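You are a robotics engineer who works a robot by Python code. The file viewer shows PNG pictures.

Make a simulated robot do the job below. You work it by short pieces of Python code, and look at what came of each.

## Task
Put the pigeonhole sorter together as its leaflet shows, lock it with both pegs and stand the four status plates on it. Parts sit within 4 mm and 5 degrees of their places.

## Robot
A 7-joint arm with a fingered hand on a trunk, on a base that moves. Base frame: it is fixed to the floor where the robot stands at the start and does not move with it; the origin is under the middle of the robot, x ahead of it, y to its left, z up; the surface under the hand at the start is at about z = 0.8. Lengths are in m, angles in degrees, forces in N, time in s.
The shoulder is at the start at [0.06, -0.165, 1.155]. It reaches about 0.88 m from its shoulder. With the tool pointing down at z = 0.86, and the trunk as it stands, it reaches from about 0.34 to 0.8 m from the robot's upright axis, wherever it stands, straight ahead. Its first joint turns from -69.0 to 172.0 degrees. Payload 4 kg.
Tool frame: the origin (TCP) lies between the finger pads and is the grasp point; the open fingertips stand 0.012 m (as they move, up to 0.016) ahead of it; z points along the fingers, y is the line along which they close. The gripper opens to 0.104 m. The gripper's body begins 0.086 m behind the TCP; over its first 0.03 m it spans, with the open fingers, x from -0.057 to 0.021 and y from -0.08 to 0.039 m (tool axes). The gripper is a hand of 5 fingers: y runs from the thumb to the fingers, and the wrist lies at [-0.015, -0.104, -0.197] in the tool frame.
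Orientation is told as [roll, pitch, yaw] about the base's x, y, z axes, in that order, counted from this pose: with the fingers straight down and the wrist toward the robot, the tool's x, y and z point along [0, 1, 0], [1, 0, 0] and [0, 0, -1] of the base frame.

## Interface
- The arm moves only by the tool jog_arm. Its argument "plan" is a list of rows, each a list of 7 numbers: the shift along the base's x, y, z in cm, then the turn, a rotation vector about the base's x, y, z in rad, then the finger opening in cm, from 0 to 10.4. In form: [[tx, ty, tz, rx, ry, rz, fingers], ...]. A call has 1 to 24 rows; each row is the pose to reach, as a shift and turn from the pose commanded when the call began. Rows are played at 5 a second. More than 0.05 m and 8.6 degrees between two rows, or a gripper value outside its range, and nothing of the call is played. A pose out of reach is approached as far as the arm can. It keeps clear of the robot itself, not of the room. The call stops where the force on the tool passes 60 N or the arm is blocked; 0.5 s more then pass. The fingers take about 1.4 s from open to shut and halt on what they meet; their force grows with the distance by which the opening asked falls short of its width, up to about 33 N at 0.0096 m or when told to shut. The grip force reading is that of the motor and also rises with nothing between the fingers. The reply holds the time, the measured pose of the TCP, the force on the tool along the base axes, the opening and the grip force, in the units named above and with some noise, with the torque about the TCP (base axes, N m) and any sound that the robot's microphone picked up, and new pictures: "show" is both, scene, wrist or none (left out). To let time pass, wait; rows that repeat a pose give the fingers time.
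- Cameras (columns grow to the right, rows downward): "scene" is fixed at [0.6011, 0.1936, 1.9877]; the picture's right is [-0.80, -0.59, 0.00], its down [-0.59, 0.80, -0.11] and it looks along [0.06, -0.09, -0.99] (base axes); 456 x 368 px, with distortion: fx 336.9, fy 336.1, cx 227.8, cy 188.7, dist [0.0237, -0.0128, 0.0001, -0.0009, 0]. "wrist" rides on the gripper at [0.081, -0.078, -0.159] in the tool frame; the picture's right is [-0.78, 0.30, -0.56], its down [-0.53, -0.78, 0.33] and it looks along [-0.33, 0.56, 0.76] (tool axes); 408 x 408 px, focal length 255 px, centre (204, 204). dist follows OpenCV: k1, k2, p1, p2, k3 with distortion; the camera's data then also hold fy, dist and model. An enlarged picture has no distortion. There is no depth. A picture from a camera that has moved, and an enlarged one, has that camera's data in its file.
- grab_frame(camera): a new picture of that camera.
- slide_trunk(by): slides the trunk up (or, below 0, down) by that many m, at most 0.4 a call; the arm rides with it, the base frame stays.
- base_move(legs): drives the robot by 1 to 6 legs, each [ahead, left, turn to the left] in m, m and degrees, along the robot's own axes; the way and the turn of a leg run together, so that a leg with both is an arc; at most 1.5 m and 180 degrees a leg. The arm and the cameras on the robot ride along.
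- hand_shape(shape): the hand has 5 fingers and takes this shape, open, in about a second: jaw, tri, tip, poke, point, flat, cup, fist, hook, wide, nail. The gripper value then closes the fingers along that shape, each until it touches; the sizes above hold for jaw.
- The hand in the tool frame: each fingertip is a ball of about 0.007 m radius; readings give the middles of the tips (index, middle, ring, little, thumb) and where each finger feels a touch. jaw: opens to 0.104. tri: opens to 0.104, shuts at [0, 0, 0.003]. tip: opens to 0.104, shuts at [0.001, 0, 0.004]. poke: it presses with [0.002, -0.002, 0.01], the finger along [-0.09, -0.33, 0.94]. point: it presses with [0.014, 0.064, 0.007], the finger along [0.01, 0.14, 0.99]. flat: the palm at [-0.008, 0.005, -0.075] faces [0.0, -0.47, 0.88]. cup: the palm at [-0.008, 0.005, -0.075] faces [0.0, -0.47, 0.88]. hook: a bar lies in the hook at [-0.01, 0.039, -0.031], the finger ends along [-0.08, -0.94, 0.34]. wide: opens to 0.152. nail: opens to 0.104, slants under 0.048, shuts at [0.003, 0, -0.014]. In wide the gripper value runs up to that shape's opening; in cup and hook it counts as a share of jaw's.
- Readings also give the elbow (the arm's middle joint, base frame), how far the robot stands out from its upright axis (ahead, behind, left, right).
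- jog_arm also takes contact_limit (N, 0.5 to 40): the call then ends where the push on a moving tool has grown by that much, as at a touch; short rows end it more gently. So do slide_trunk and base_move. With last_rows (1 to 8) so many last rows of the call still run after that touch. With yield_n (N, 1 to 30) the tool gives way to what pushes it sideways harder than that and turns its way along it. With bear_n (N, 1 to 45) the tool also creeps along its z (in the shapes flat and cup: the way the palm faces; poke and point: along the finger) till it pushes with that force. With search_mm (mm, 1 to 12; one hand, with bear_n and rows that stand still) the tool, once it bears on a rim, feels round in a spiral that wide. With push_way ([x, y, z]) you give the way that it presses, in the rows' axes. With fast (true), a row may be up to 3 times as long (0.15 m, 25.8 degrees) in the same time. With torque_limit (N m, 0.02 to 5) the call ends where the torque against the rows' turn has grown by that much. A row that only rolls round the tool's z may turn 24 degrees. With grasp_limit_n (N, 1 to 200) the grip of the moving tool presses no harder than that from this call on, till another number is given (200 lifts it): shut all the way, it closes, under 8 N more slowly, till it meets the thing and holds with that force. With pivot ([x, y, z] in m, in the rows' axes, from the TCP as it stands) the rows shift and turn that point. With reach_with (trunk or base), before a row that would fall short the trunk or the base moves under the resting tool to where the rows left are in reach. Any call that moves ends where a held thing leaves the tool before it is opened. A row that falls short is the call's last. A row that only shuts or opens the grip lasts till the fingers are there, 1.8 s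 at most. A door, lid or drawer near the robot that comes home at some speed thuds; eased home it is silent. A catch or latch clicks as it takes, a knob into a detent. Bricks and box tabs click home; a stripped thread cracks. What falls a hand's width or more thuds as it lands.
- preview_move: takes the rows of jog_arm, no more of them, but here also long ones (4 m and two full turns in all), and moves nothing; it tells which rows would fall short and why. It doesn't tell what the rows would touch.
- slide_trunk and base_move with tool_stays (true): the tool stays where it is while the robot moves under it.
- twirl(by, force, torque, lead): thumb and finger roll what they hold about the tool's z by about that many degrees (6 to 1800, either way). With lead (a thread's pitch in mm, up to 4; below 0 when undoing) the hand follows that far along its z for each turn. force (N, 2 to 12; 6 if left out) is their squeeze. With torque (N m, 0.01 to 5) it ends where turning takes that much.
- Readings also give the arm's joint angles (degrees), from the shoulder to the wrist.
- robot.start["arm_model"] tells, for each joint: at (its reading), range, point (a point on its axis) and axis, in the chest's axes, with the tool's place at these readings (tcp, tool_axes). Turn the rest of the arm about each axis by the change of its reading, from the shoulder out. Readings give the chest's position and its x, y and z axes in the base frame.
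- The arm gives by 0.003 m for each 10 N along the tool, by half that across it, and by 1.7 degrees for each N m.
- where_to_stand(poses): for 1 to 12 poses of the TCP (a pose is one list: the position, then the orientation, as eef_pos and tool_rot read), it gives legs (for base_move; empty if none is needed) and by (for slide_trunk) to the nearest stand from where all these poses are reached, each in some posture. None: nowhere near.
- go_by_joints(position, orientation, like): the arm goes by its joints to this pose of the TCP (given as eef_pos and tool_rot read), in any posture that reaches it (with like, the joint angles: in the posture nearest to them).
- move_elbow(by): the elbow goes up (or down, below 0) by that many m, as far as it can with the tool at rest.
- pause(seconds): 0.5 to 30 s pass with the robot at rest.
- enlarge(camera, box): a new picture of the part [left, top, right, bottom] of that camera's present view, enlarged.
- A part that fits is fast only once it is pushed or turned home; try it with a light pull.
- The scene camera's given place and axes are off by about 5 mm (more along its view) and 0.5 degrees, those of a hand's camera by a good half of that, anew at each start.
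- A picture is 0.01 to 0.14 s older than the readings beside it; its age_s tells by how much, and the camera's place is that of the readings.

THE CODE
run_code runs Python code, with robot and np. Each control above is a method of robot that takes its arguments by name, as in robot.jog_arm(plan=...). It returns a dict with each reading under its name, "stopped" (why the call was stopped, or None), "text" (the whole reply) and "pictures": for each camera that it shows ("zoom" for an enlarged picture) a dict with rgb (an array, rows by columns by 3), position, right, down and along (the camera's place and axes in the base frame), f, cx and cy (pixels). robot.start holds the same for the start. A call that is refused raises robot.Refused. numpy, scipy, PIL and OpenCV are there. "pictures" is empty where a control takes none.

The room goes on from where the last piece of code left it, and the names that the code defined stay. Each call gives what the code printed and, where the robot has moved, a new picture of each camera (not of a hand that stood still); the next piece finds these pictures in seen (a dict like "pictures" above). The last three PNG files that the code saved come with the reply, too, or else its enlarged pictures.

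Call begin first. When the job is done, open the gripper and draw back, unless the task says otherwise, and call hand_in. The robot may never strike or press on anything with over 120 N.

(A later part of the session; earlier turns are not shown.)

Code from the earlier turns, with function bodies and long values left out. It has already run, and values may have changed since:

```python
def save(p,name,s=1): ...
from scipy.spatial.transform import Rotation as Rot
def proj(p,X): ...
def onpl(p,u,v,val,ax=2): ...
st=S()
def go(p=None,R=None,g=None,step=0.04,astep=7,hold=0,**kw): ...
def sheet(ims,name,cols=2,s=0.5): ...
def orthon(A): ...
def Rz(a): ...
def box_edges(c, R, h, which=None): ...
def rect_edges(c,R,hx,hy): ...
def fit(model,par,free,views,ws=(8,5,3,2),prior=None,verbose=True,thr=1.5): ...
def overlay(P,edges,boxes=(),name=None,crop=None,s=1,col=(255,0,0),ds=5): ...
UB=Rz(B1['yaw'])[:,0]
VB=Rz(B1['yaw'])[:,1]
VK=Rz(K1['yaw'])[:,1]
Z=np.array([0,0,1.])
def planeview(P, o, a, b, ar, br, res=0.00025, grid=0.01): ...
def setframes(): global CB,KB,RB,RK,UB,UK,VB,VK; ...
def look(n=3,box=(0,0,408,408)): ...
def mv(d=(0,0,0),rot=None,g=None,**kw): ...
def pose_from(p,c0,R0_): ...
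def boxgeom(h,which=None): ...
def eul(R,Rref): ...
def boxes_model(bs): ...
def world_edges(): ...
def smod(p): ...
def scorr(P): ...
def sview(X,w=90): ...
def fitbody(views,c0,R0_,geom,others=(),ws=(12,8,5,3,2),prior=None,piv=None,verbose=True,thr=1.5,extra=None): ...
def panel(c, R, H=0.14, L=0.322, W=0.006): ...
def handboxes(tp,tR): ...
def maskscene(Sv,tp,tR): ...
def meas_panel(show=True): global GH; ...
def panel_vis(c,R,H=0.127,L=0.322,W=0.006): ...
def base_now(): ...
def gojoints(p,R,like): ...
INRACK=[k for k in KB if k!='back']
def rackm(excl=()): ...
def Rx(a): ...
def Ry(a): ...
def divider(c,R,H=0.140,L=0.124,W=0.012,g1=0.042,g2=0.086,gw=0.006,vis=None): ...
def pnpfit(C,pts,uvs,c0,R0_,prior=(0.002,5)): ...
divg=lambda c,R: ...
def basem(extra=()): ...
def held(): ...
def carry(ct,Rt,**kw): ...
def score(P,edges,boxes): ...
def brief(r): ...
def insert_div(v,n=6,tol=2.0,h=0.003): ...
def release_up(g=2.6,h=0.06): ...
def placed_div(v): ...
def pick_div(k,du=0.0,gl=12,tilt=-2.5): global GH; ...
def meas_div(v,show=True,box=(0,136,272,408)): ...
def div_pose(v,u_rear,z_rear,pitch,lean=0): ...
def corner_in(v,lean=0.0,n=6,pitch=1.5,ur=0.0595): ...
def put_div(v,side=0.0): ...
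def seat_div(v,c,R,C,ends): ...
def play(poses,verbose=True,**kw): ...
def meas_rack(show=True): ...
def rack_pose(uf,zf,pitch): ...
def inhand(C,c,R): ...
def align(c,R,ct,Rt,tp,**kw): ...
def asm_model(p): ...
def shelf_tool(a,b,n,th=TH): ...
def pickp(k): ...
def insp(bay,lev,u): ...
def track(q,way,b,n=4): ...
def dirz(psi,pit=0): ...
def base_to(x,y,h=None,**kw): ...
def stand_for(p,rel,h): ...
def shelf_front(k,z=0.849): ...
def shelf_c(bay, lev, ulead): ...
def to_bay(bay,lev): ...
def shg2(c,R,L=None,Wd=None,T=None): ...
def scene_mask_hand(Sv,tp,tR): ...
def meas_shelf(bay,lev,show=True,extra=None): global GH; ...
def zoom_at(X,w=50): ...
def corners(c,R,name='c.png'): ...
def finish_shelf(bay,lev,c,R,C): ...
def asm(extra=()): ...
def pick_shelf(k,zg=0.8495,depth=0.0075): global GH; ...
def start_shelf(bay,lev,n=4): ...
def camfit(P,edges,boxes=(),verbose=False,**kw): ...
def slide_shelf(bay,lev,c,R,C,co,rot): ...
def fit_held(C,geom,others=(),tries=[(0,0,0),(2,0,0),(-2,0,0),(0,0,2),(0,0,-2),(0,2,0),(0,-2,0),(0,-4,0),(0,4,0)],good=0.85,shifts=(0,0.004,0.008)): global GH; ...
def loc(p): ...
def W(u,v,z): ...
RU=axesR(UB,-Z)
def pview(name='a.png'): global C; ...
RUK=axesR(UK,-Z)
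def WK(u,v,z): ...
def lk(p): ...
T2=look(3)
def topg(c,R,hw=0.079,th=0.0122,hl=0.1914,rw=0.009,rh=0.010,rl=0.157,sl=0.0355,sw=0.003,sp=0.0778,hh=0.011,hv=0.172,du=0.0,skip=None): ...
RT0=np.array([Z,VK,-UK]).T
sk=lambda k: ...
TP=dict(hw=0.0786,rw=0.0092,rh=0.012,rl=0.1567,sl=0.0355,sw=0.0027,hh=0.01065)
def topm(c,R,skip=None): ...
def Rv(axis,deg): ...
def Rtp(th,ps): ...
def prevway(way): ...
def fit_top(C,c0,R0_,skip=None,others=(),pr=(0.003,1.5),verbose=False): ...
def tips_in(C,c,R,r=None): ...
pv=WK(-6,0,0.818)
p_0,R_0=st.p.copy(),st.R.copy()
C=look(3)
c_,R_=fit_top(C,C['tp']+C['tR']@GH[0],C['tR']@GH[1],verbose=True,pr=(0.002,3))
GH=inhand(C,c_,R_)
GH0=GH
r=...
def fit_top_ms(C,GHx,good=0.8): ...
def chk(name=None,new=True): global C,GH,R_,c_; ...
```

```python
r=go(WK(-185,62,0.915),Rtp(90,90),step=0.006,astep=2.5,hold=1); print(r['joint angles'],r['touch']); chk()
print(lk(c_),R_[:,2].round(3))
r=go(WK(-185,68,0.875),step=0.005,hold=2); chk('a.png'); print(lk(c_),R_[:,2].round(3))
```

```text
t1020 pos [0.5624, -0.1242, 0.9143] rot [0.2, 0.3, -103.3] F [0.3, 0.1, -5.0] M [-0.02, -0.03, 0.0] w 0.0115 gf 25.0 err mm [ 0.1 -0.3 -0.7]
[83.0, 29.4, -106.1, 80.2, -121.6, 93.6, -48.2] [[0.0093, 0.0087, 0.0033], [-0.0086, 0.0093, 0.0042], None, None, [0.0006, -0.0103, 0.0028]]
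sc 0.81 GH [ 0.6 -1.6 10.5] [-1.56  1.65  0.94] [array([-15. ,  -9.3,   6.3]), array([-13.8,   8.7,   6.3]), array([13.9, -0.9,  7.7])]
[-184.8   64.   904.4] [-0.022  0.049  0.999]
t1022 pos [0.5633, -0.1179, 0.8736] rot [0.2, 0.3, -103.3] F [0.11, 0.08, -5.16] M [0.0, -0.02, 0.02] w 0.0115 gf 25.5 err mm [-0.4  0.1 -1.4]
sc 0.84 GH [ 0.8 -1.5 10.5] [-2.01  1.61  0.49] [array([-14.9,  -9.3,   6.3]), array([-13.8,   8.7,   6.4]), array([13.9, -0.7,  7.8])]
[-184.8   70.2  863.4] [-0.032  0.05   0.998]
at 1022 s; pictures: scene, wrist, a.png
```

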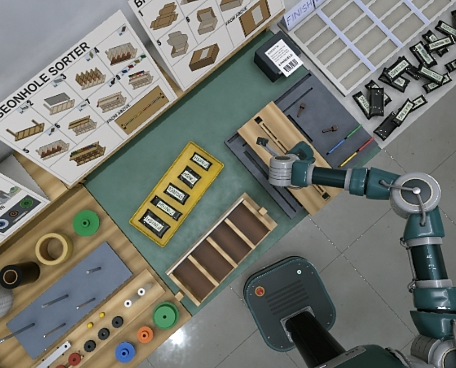

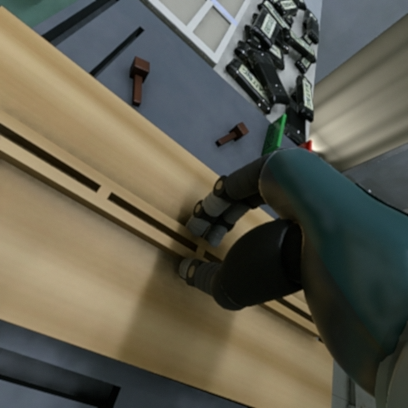

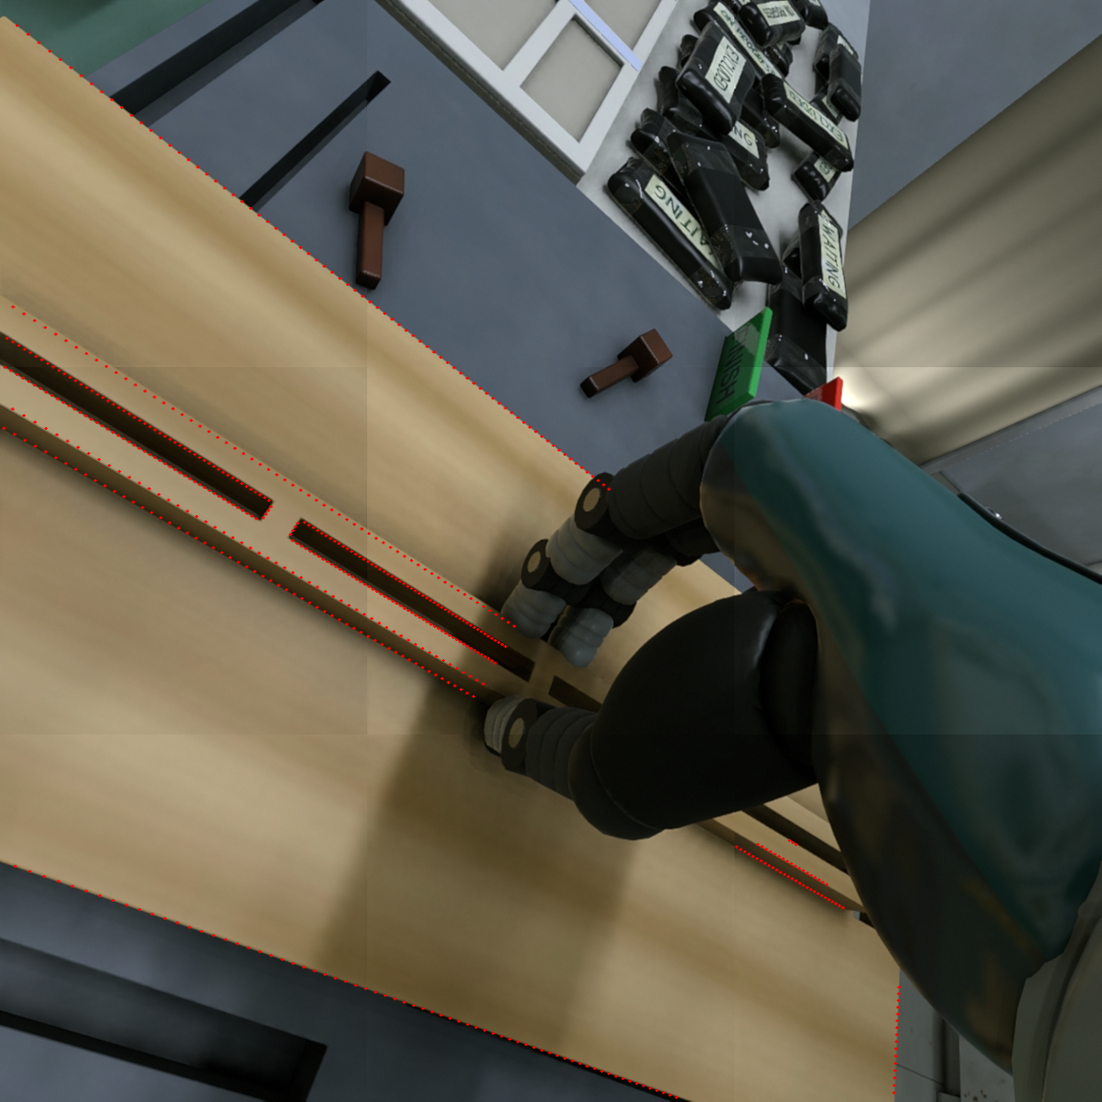

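```python
RTF=Rz(180)@RB     # board's axes when seated
print(eul(R_,Rz(90)@RK))
r=carry(WK(-185,62,0.90),Rz(90)@RK,step=0.005,astep=1)
r=carry(WK(-185,62,1.03),Rz(90)@RK,step=0.008,hold=1); m=chk(); print(lk(c_),R_[:,2].round(3))
if m<9:
    r=carry(WK(-170,70,1.03),Rz(140)@RK,step=0.006,astep=2.5); print(r['joint angles'])
    r=carry(WK(-200,200,1.03),RTF,step=0.008,astep=2.5,hold=1); print(r['joint angles']); m=chk()
if m<9:
    r=carry(W(0,0,198),RTF,step=0.01,hold=2); print(r['joint angles']); m=chk('a.png'); print(loc(c_),eul(R_,RTF))
```

```text
[-2.42  2.41  0.48]
t1024 pos [0.5603, -0.1263, 0.9105] rot [-2.5, 3.2, -103.5] F [-1.0, -0.2, -4.7] M [0.0, -0.01, -0.02] w 0.0115 gf 24.9 err mm [-1.2 -0.5  0.1]
t1028 pos [0.5608, -0.1247, 1.0402] rot [-2.5, 3.2, -103.5] F [-0.2, 0.1, -5.5] M [-0.01, 0.01, 0.02] w 0.0116 gf 24.2 err mm [-0.7  1.1 -0.2]
sc 0.83 GH [ 0.8 -1.2 10.4] [-2.08  1.21  0.03] [array([-14.5,  -8.4,   6.7]), array([-13.6,   8.6,   6.4]), array([14.3, -2.6,  7.9])]
[-186.6   64.3 1030.5] [-0.    -0.015  1.   ]
t1033 pos [0.5783, -0.1222, 1.0381] rot [-2.4, 2.6, -53.4] F [0.8, 0.0, -5.6] M [0.0, 0.0, 0.01] w 0.0117 gf 25.2 err mm [-1.1 -1.1 -2.3]
[96.5, 42.8, -103.3, 96.6, -121.4, 77.7, -95.7]
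t1037 pos [0.5804, 0.0118, 1.0407] rot [-2.5, 2.9, -8.5] F [-0.3, -0.4, -5.2] M [-0.01, 0.02, 0.01] w 0.0117 gf 25.4 err mm [-0.2 -1.5  0.3]
[96.3, 41.7, -102.6, 109.2, -118.4, 61.0, -123.3]
sc 0.85 GH [ 0.7 -0.9 10.9] [-3.03 -1.5   0.17] [array([-15. ,  -8. ,   6.4]), array([-15.4,   7.4,   8.3]), array([13.4, -0.8,  7.8])]
t1043 pos [0.5678, 0.2699, 1.0344] rot [-3.4, 0.0, -8.8] F [0.05, 0.0, -4.71] M [-0.01, -0.03, 0.04] w 0.0121 gf 24.8 err mm [-1.4  0.6 -1.1]
[93.7, 6.2, -100.1, 113.4, -128.0, 83.2, -87.7]
sc 0.83 GH [ 1.4 -1.4 10.7] [-1.69 -1.05 -2.97] [array([-15.1,  -8.6,   6.2]), array([-14.6,   9.2,   6.4]), array([13.6, -0.6,  7.6])]
[ -0.6   1.2 198.7] [ 1.43  0.12 -3.03]
at 1043 s; pictures: scene, wrist, a.png
```

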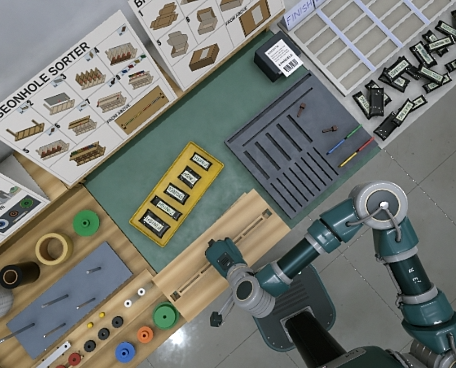

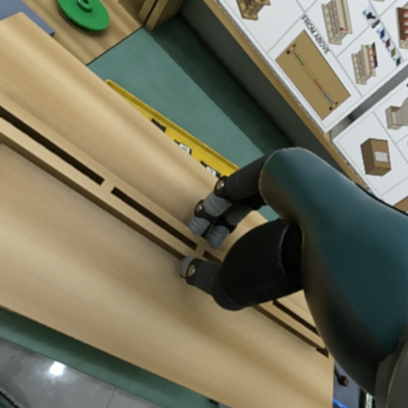

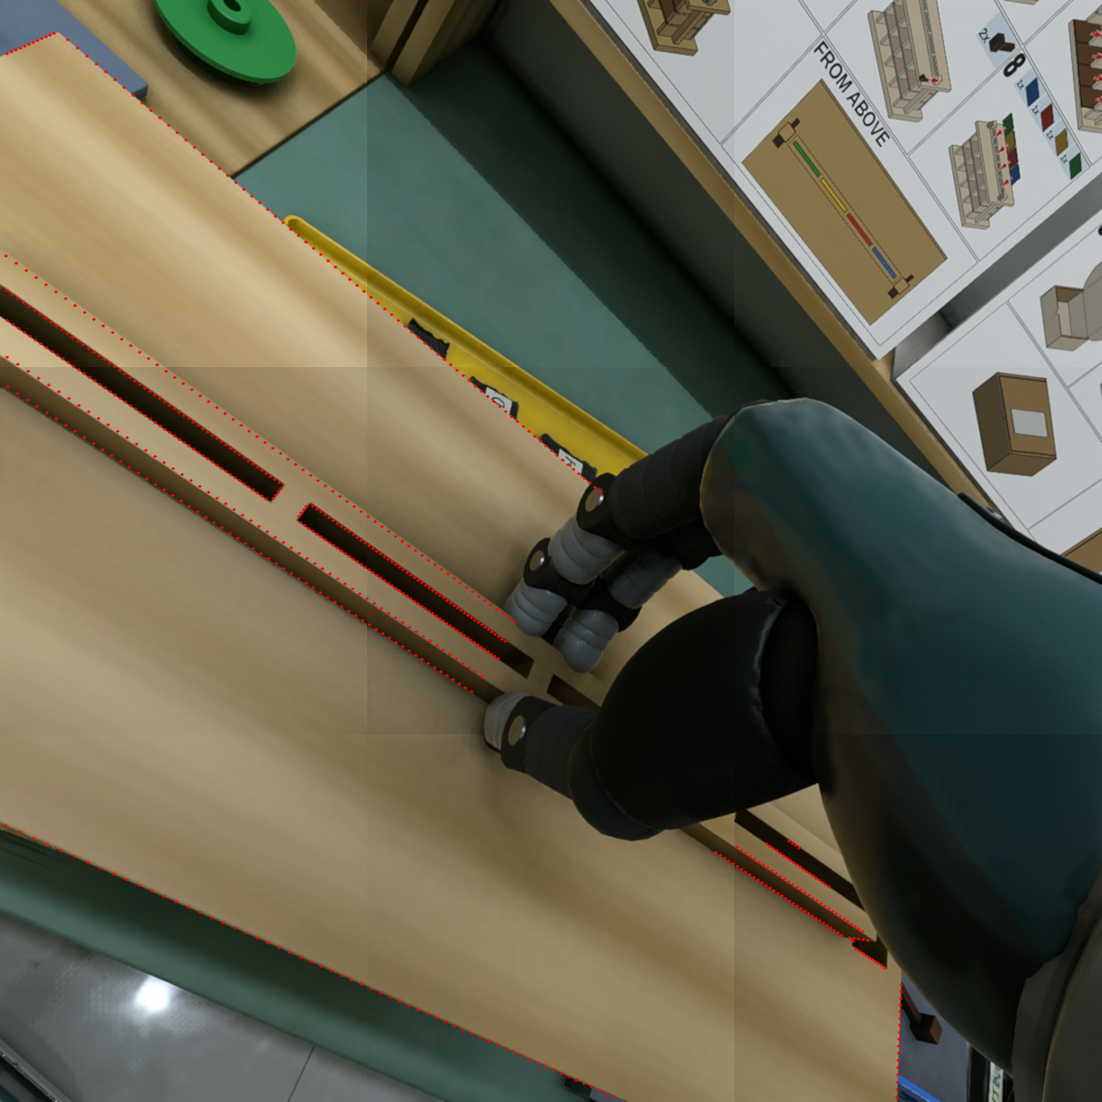

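```python
for k in range(4):
    r=robot.pause(seconds=0.6); st.last=r; print(r['t'],r['grip_width'],r['grip_force'],[r['fingertips'][i] for i in (0,1,4)])
    C=look(2); chk(new=False); print('   ',loc(c_),eul(R_,RTF))
def holes(z=198,name='a.png'):
    global PSn
    PSn=[sview(W(0,s*172,z),62) for s in (1,-1)]
    ims=[planeview(S_,W(0,s*172,z),-VB,-UB,(-0.03,0.03),(-0.03,0.03),res=0.0001,grid=0.005) for S_,s in zip(PSn,(1,-1))]
    save(np.hstack(ims),name)
holes()
```

```text
1043.6 0.012 25.2 [[0.009, 0.0141, 0.0042], [-0.0088, 0.0127, 0.0046], [0.0024, -0.015, 0.0031]]
sc 1.00 GH [ 1.4 -1.3 10.7] [-3.37 -1.47 -1.19] [array([-15.2,  -8.3,   6.1]), array([-14.2,   9.5,   6.8]), array([13.7, -1.2,  7.5])]
    [ -0.4   1.3 198.9] [-0.24 -0.34 -1.25]
1044.2 0.0121 25.1 [[0.009, 0.0141, 0.0042], [-0.0088, 0.0127, 0.0046], [0.0013, -0.0147, 0.0031]]
sc 1.00 GH [ 1.4 -1.3 10.7] [-3.52 -1.47 -1.11] [array([-15.3,  -8.3,   6.1]), array([-14.1,   9.6,   6.9]), array([13.4, -0.2,  7.6])]
    [ -0.4   1.3 198.9] [-0.4  -0.34 -1.16]
1044.8 0.0126 25.4 [[0.0079, 0.0141, 0.0034], [-0.009, 0.014, 0.0038], [0.0007, -0.0152, 0.0034]]
sc 0.98 GH [ 0.4 -1.1 10.7] [-3.48 -1.98 -0.29] [array([-15.1,  -8. ,   7. ]), array([-15. ,   8.9,   7.7]), array([14.2, -0.8,  7. ])]
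    [ -0.3   0.3 199. ] [-0.36 -0.88 -0.35]
1045.4 0.0126 25.6 [[0.0079, 0.0141, 0.0034], [-0.009, 0.014, 0.0038], [0.0007, -0.0152, 0.0034]]
sc 0.98 GH [ 0.3 -1.1 10.7] [-3.26 -1.98 -0.29] [array([-15.1,  -8. ,   7. ]), array([-15. ,   8.9,   7.7]), array([14.2, -0.8,  7.1])]
    [ -0.3   0.2 199. ] [-0.13 -0.88 -0.36]
at 1045 s; pictures: scene, wrist, a.png
```

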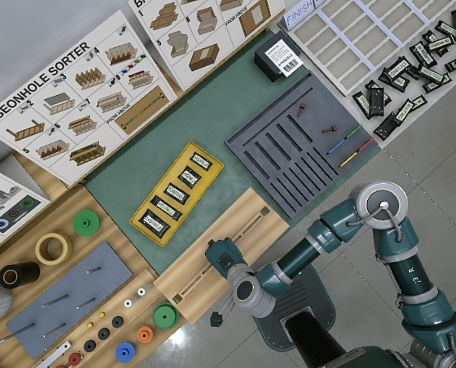

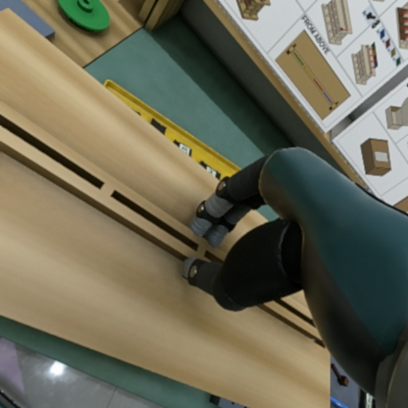

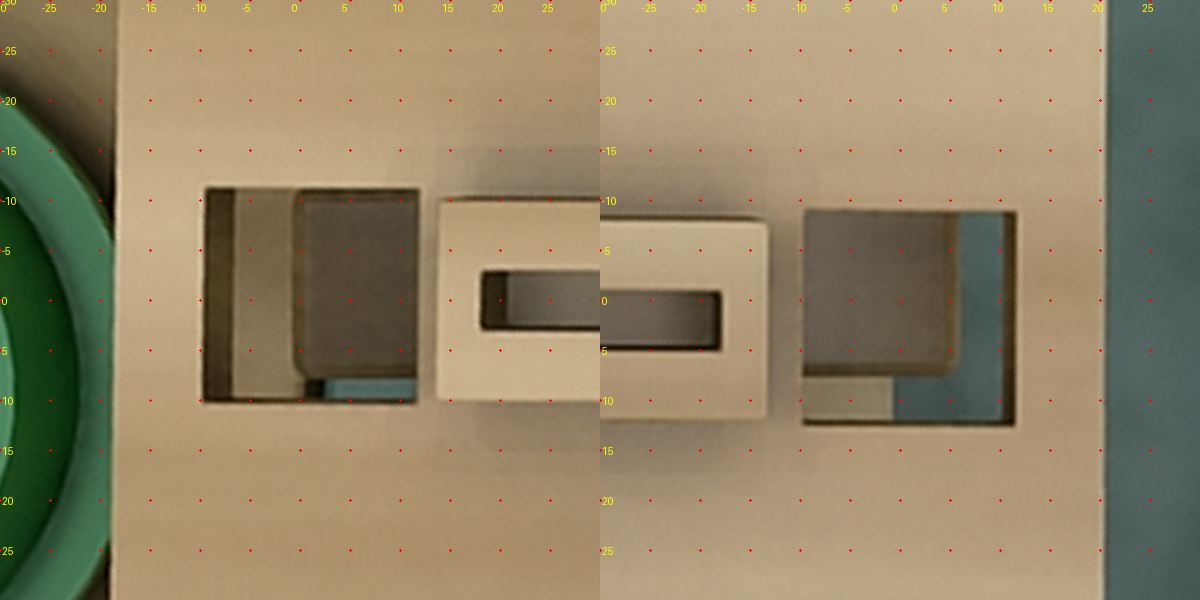

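```python
def meas_top(name='a.png'):
    global C,c_,R_
    C=look(2); chk(new=False); z=loc(c_)[2]
    holes(z,name)
    def mod(p):
        c=c_+np.array([p['x'],p['y'],0]); R=Rz(p['c'])@R_; u,v,n=R.T; e_=[]
        for s in (-1,1): e_+=rect_edges(c+v*s*0.172,R,TP['hh'],TP['hh'])
        return e_,[]
    p=fit(mod,dict(x=0.,y=0.,c=0.),['x','y','c'],PSn,ws=(8,5,3,2),verbose=False)
    c=c_+np.array([p['x'],p['y'],0]); R=Rz(p['c'])@R_
    print('  wrist',loc(c_),eul(R_,RTF),' scene',loc(c),eul(R,RTF),'sc',[round(score(S_,*mod(p)),2) for S_ in PSn],st.last['t'])
    return c,R
c,R=meas_top()
r=align(c,R,W(0,-0.1,181),RTF,C['tp'],step=0.004,astep=0.5,hold=2,contact_limit=3)
c,R=meas_top()
```

```text
sc 0.98 GH [ 0.3 -1.1 10.7] [-3.26 -1.98 -0.29] [array([-15.1,  -8. ,   7. ]), array([-15. ,   8.9,   7.7]), array([14.2, -0.8,  7.1])]
  wrist [ -0.3   0.2 199. ] [-0.13 -0.88 -0.36]  scene [ -0.6  -0.9 199. ] [-0.13 -0.88 -0.38] sc [np.float64(1.0), np.float64(1.0)] 1045.4
t1047 pos [0.5699, 0.27, 1.0176] rot [-3.7, -0.8, -8.2] F [-0.1, 0.41, -5.35] M [-0.01, -0.01, -0.01] w 0.0126 gf 24.7 err mm [ 0.1 -0.1  0. ]
sc 0.98 GH [ 0.3 -1.1 10.7] [-3.29 -2.13 -0.04] [array([-15.1,  -8.1,   7. ]), array([-15. ,   8.8,   7.7]), array([14.2, -0.9,  7. ])]
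  wrist [ -0.4   1.5 181.5] [ 0.05 -0.12  0.38]  scene [  0.4  -0.  181.5] [ 0.05 -0.12  0.41] sc [np.float64(1.0), np.float64(1.0)] 1047.3
at 1047 s; pictures: scene, wrist, a.png
```

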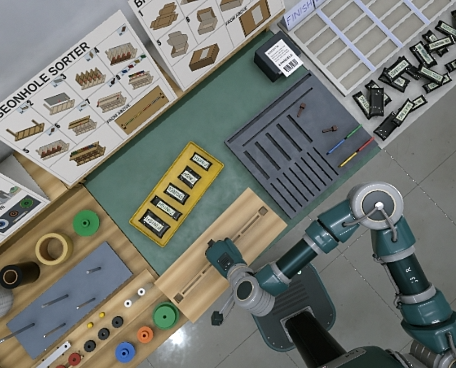

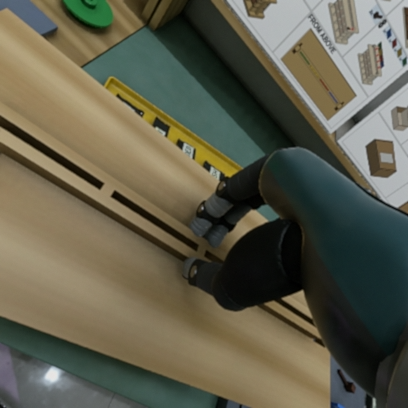

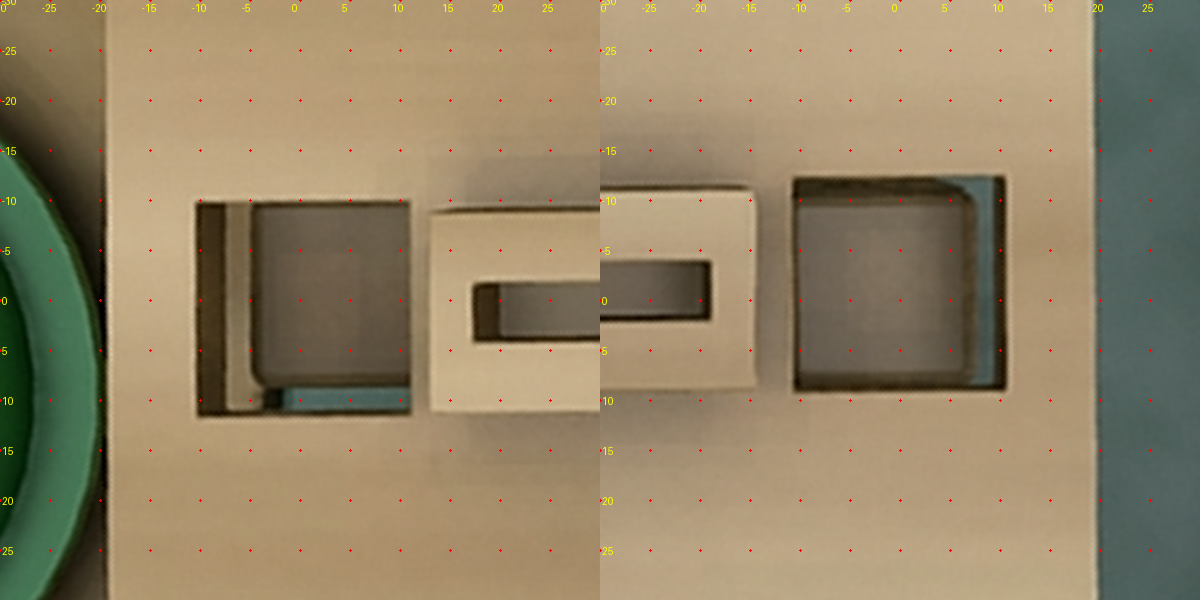

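```python
for it in range(3):
    r=align(c,R,W(0,-0.1,180),RTF,C['tp'],step=0.004,astep=0.5,hold=1,verbose=False)
    c,R=meas_top()
    er=loc(c)[:2]-[0,-0.1]; ya=eul(R,RTF)[2]
    if abs(er[0])+abs(ya)*3<0.8 and abs(er[1])<0.6: break
r=mv(-Z*0.014,step=0.002,contact_limit=3,hold=2); print(r['stopped'],r['mean force'] if 'mean force' in r else '')
c,R=meas_top()
```

```text
sc 0.97 GH [ 0.2 -1.1 10.7] [-3.25 -2.15 -0.02] [array([-15.1,  -8.1,   7.1]), array([-14.9,   8.8,   7.7]), array([14.2, -1. ,  7. ])]
  wrist [  0.7   0.6 180.4] [-0.   -0.16 -0.12]  scene [  0.7  -0.6 180.4] [-0.   -0.16 -0.03] sc [np.float64(1.0), np.float64(1.0)] 1047.7
t1050 pos [0.5705, 0.2702, 1.0024] rot [-3.7, -0.8, -8.7] F [0.36, 1.78, -4.04] M [0.02, 0.01, -0.04] w 0.0126 gf 24.8 err mm [1.1 0.1 0.3]
None [0.36, 1.78, -4.04]
sc 0.99 GH [ 0.1 -1.2 10.8] [-3.5  -1.64  0.09] [array([-15.3,  -8.2,   7. ]), array([-15.1,   8.7,   7.7]), array([14. , -1.1,  7.2])]
  wrist [ -0.6   1.2 166.1] [-0.1   0.39 -0.  ]  scene [ -0.7   1.  166.1] [-0.1   0.39 -0.01] sc [np.float64(0.75), np.float64(0.94)] 1049.7
at 1050 s; pictures: scene, wrist, a.png
```

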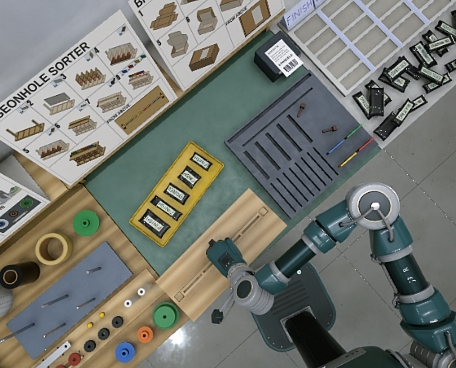

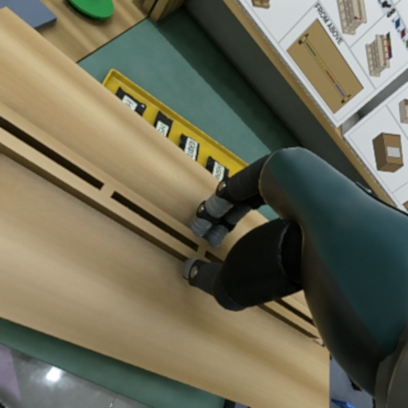

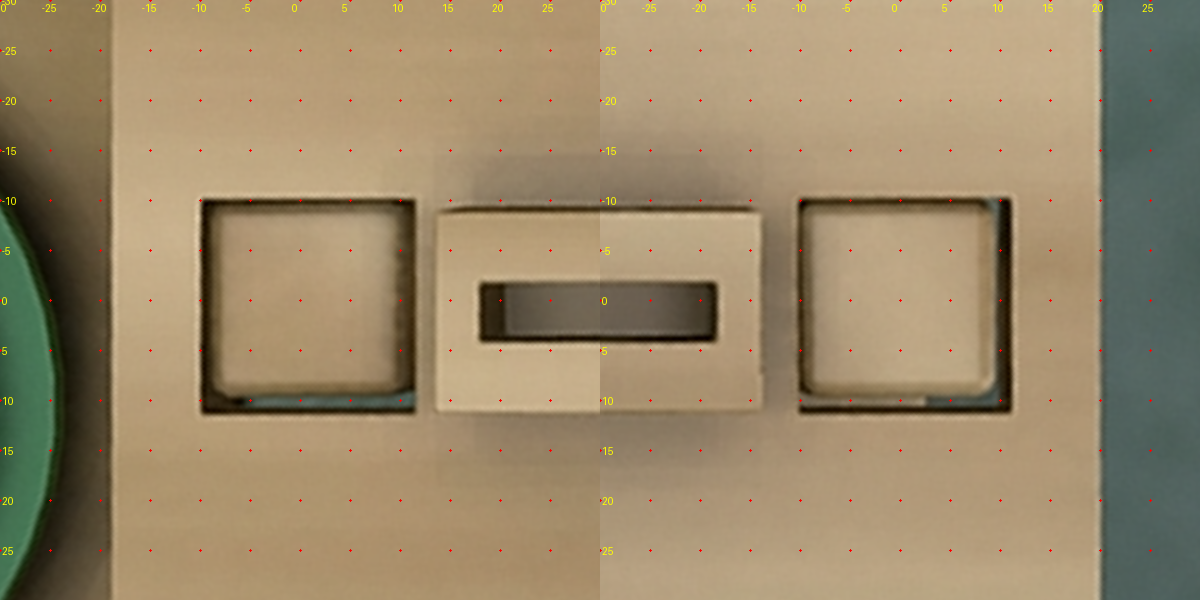

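```python
r=mv(VB*0.0008+UB*0.0004,hold=2)
r=mv(-Z*0.012,step=0.002,contact_limit=3,hold=2); print(r['stopped'])
C=look(2); chk(new=False); print(loc(c_),eul(R_,RTF))
if not r['stopped']:
    r=mv(-Z*0.016,step=0.0015,contact_limit=4,hold=2); print(r['stopped'])
    C=look(2); chk(new=False); print(loc(c_),eul(R_,RTF))
```

```text
t1050 pos [0.5696, 0.2708, 1.001] rot [-3.2, -1.1, -8.8] F [0.47, 0.19, -4.95] M [0.01, -0.02, -0.05] w 0.0125 gf 25.1 err mm [-0.3  0.  -1.1]
t1053 pos [0.5689, 0.269, 0.9892] rot [-3.2, -1.1, -8.7] F [0.14, -0.01, -4.84] M [0.0, 0.01, -0.03] w 0.0126 gf 25.3 err mm [-1.  -1.8 -0.9]
None
sc 0.99 GH [ 0.1 -1.2 10.9] [-4.24 -1.89  0.29] [array([-15.8,  -7.4,   6.4]), array([-15.1,   8.6,   8. ]), array([13.5,  0.2,  7.2])]
[  0.4  -0.3 151.8] [-1.39  0.38  0.02]
resync t1056 pos [0.5695, 0.2707, 0.976] rot [-3.2, -1.1, -8.8] F [-0.5, 0.5, -3.5] M [-0.01, -0.02, -0.03] w 0.0126 gf 25.1 STOP:stopped in row 11: the force on the tool changed by as much as was asked; the commanded po ep 0.0019 ea 0.3
stopped in row 11: the force on the tool changed by as much as was asked; the commanded pose now lies on the row's line, as far along as the tool got
sc 0.99 GH [-0.3 -1.3 10.9] [-2.94 -2.02  0.34] [array([-15.9,  -7.6,   6.6]), array([-15.1,   8.5,   7.8]), array([13.5,  0. ,  7.1])]
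[ -1.4  -1.1 141.5] [0.02 0.13 0.07]
at 1056 s; pictures: scene, wrist, 2637_zoom.png, 2638_zoom.png, 2639_zoom.png
```

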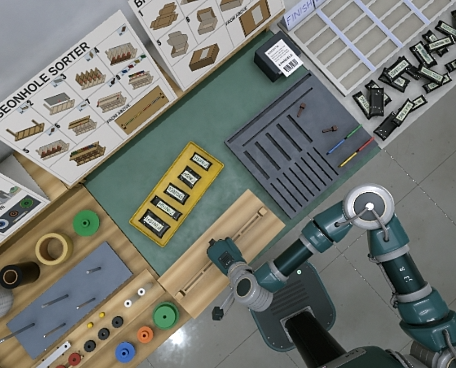

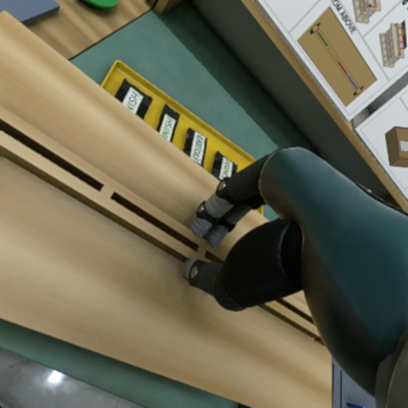

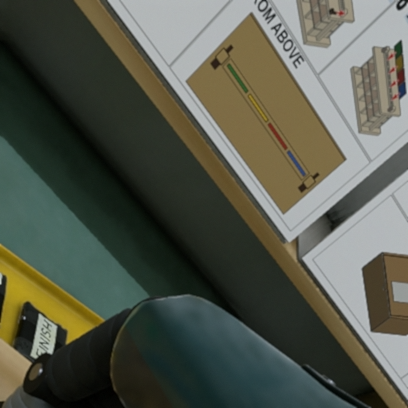

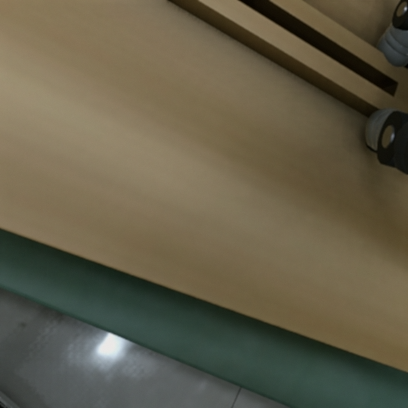

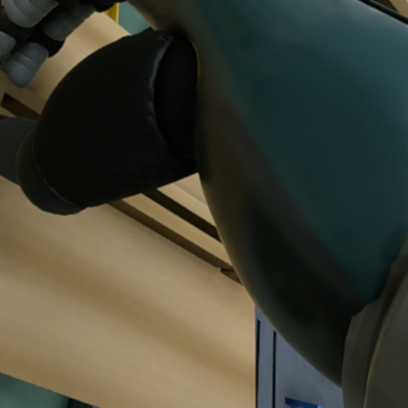

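```python
r=mv(-Z*0.0005)
NOEXC=True
r=go(g=2.8,hold=2); r=mv(Z*0.03,step=0.006); NOEXC=False
INRACK=[k for k in INRACK if k!='top']
r=go(W(-60,-20,260),RU,hold=2)
C=look(3); save(C,'b.png',0.9)
holes(141.5,'a.png')
```

```text
t1056 pos [0.5695, 0.2708, 0.976] rot [-3.3, -1.1, -9.0] F [0.9, -1.3, -2.6] M [0.0, -0.01, -0.04] w 0.0126 gf 25.1 err mm [0.  0.1 0.5]
t1058 pos [0.5694, 0.2706, 0.9757] rot [-3.2, -1.1, -8.8] F [0.09, -0.02, 0.62] M [0.04, 0.01, -0.02] w 0.0282 gf 0.1 err mm [-0.1 -0.1  0.2]
t1059 pos [0.5697, 0.2697, 1.0064] rot [-3.2, -1.2, -8.8] F [0.1, -0.7, 0.1] M [0.03, -0.01, -0.02] w 0.0282 gf 0.0 err mm [ 0.2 -1.   0.9]
t1061 pos [0.5068, 0.2557, 1.0896] rot [0.2, 0.3, -8.5] F [-0.25, -0.25, 0.26] M [-0.01, -0.02, 0.0] w 0.0286 gf 0.0 err mm [ 0.7 -2.8  3. ]
at 1061 s; pictures: scene, wrist, b.png, a.png
```

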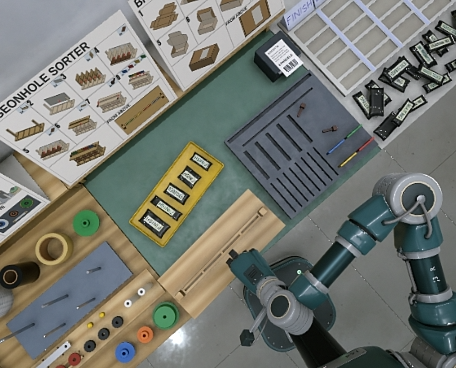

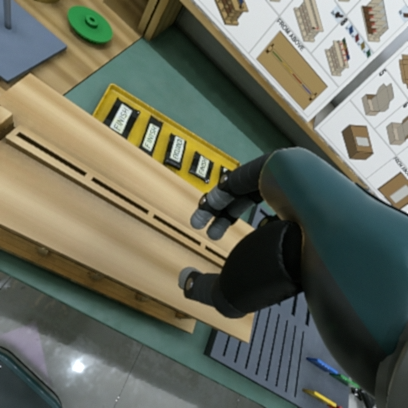

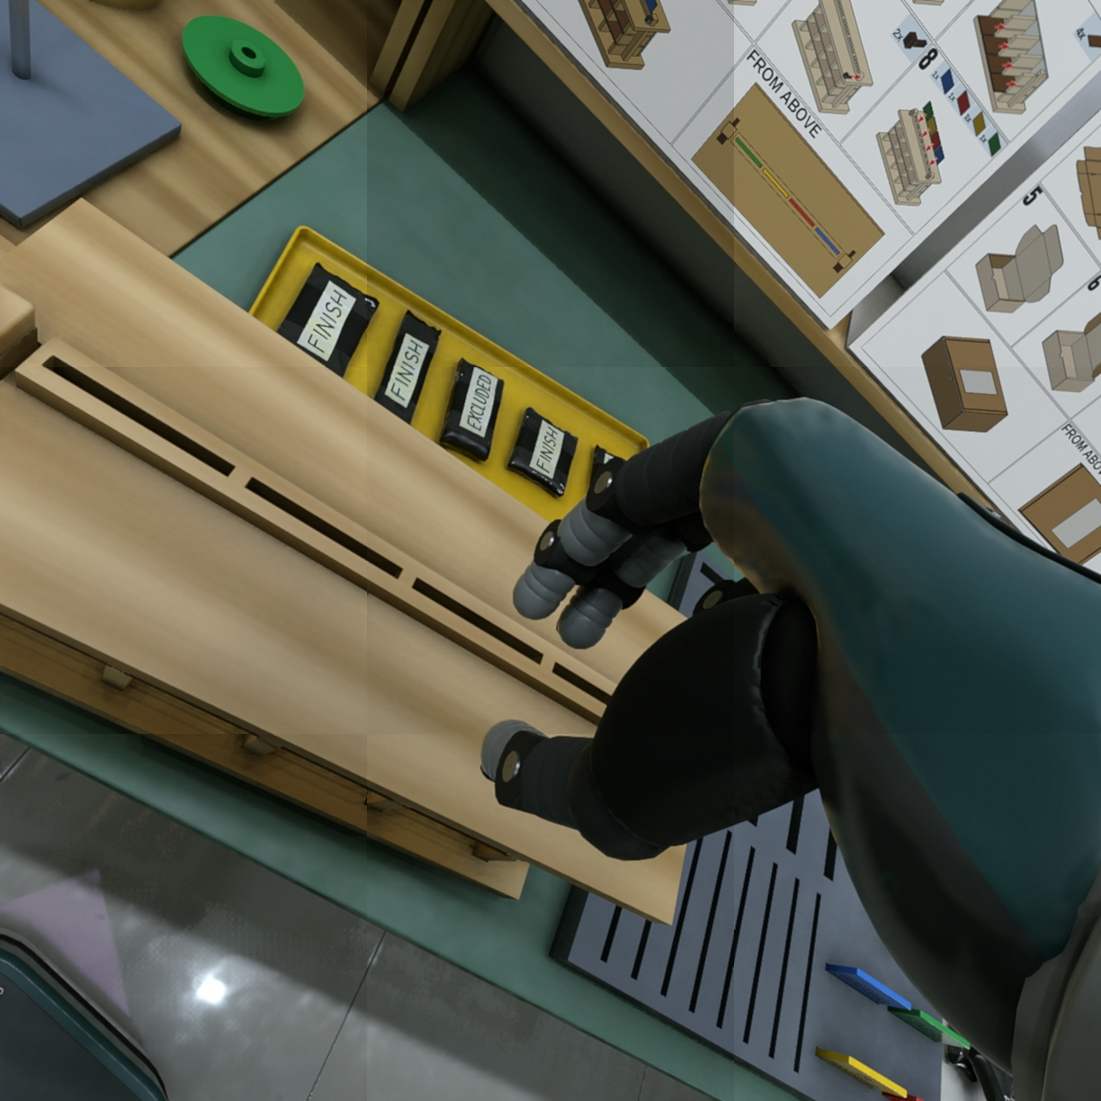

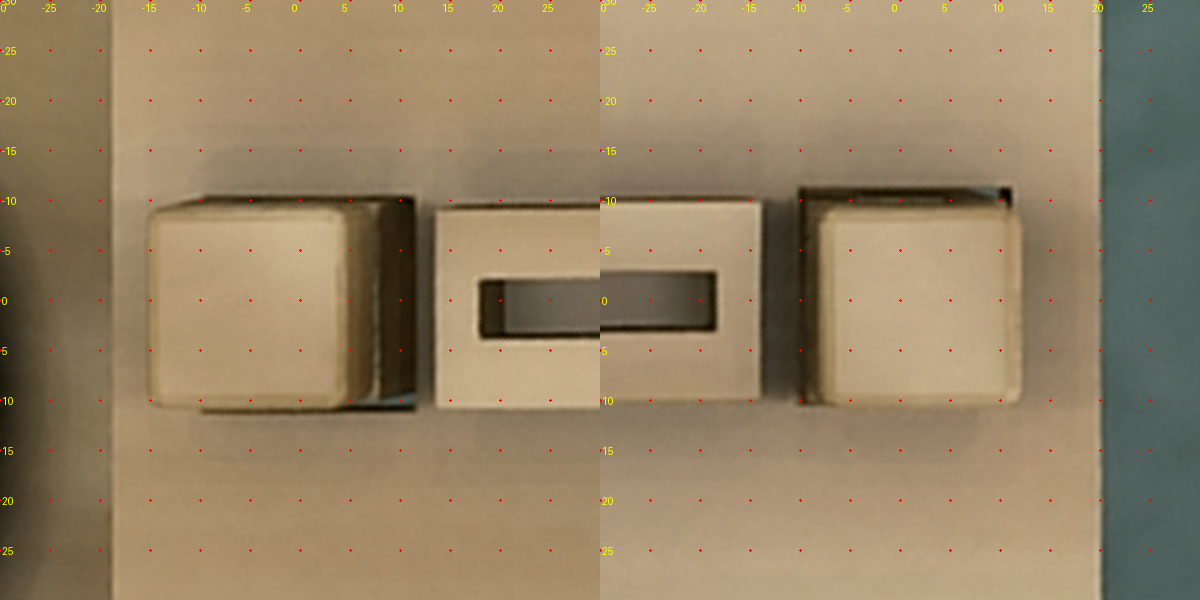

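```python
r=go(W(-60,-200,260),RU)
r=robot.hand_shape(shape='tip'); st.g=10.4
r=go(WK(-150,-110,1.05),RUK,g=3.0); r=go(WK(-140,-150,0.90),RUK,hold=2); print(r['joint angles'],r['fingertips'])
P1=look(4); save(P1,'a.png',0.7)
```

```text
t1062 pos [0.4824, 0.0796, 1.0889] rot [0.1, 0.3, -8.5] F [0.3, 0.0, 0.2] M [0.01, 0.02, 0.0] w 0.0286 gf 0.0 err mm [ 2.8 -0.9  2.3]
resync t1066 pos [0.5475, -0.2517, 1.0564] rot [0.1, 0.2, -12.4] F [-0.1, -1.0, -0.2] M [-0.01, 0.03, 0.0] w 0.0296 gf 0.0 | out of reach, approached as far as the arm can: row 9 (row 9: joint 7 at its end (1 is at the shoulder); short by 0.01 m and 0.0 degrees) ep 0.0491 ea 0.7
resync t1067 pos [0.5451, -0.253, 1.0532] rot [0.1, 0.1, -12.5] F [-0.1, -1.3, -0.4] M [-0.03, -0.01, -0.01] w 0.0296 gf 0.0 | out of reach, approached as far as the arm can: row 1 (row 1: joint 7 at its end (1 is at the shoulder); short by 0.033 m and 0.0 degrees) ep 0.1769 ea 0.6
[90.1, 59.4, -93.5, 81.0, -94.3, 49.9, -172.2] [[0.0002, 0.0217, 0.0038], [-0.0091, -0.0036, -0.0474], [-0.0249, -0.0071, -0.0551], [-0.037, -0.0086, -0.0612], [0.0, -0.0231, 0.0034]]
at 1067 s; pictures: scene, wrist, a.png
```

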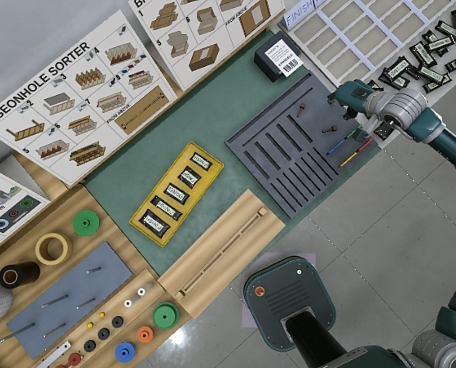

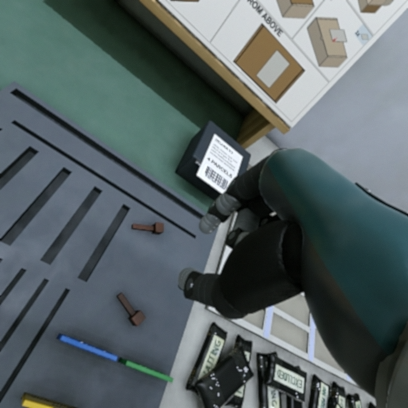

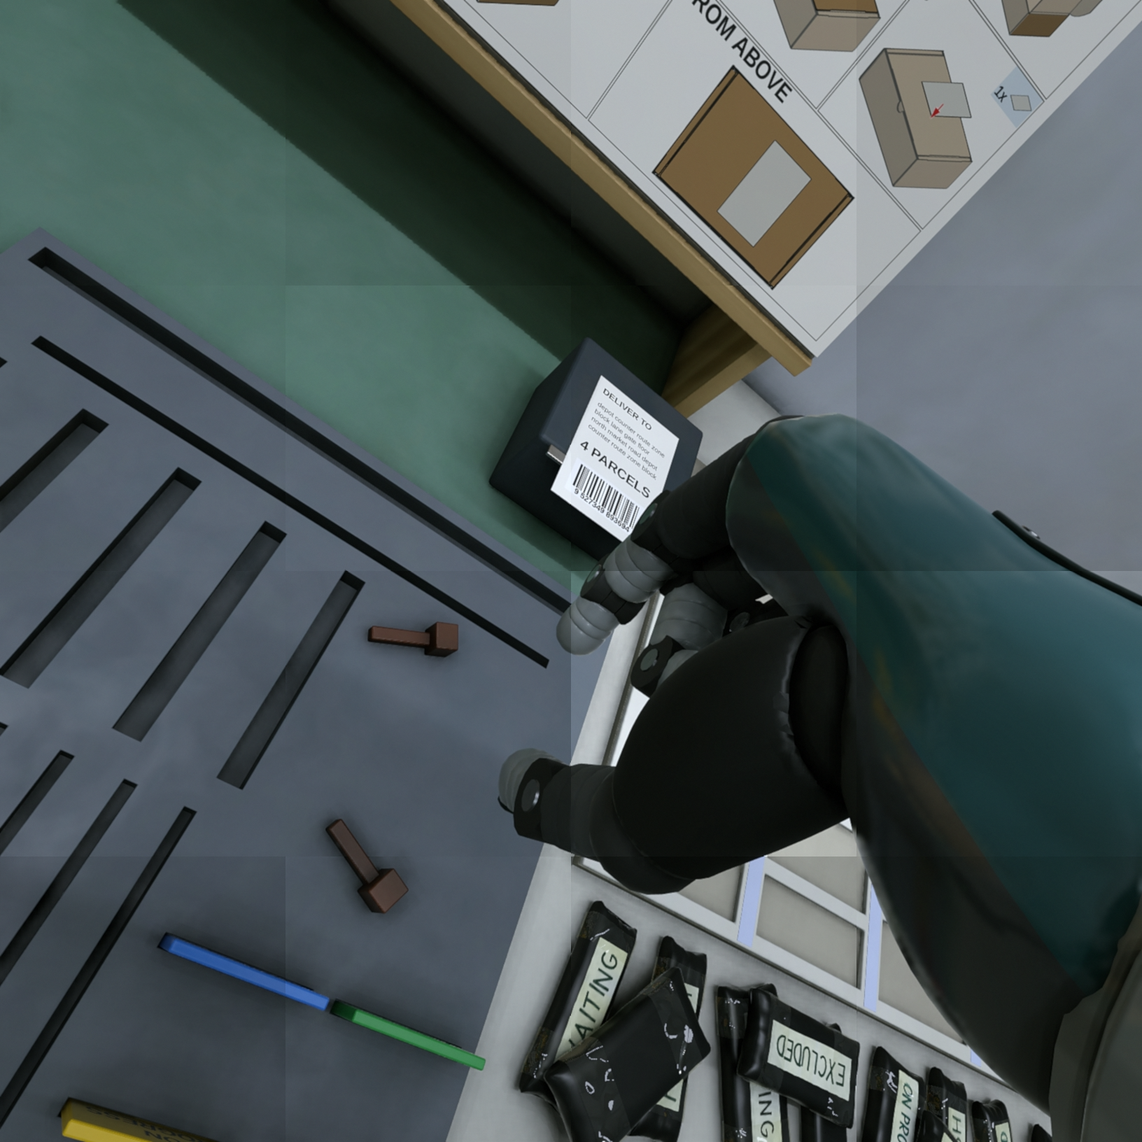

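```python
def pegg(c,R,hx=0.007,hy=0.008,hz=0.016,L=0.032,sw=0.004,sh=0.008,sz=0.0):
    b1=(c+R[:,2]*hz/2,R,np.array([hx,hy,hz/2])); b2=(c+R[:,0]*(hx+L/2)+R[:,2]*(sz+sh/2),R,np.array([L/2,sw,sh/2]))
    return box_edges(*b1)+box_edges(*b2,which=lambda k:k[0]>=0),[b1,b2]
sc_=4/0.7/4*1.0
def px(u,v,s): return u/s,v/s
hA=onpl(P1,*px(446,638,0.7),0.841); tA=onpl(P1,*px(372,634,0.7),0.833)
hB=onpl(P1,*px(386,892,0.7),0.841); tB=onpl(P1,*px(335,827,0.7),0.833)
PEG={}
for k,h,t in (('A',hA,tA),('B',hB,tB)):
    ya=np.degrees(np.arctan2(*(t-h)[1::-1])); print(h,t,ya,np.linalg.norm((t-h)[:2]))
    PEG[k]=(np.array([h[0],h[1],0.825]),Rz(ya))
ims=[]
for P in (P1,T2):
  for k in 'AB':
    u,v=proj(P,PEG[k][0]+PEG[k][1][:,0]*0.015)[0].astype(int)
    ims.append(overlay(P,*pegg(*PEG[k]),crop=(u-110,v-110,u+110,v+110),s=2.5,ds=3))
sheet(ims,'a.png',2,1)
```

```text
[ 0.6376 -0.2963  0.841 ] [ 0.6288 -0.2564  0.833 ] 102.40443022662639 0.04083760089841166
[ 0.5022 -0.2943  0.841 ] [ 0.5275 -0.264   0.833 ] 50.19790836767998 0.03944590306333166
at 1067 s; pictures: a.png
```

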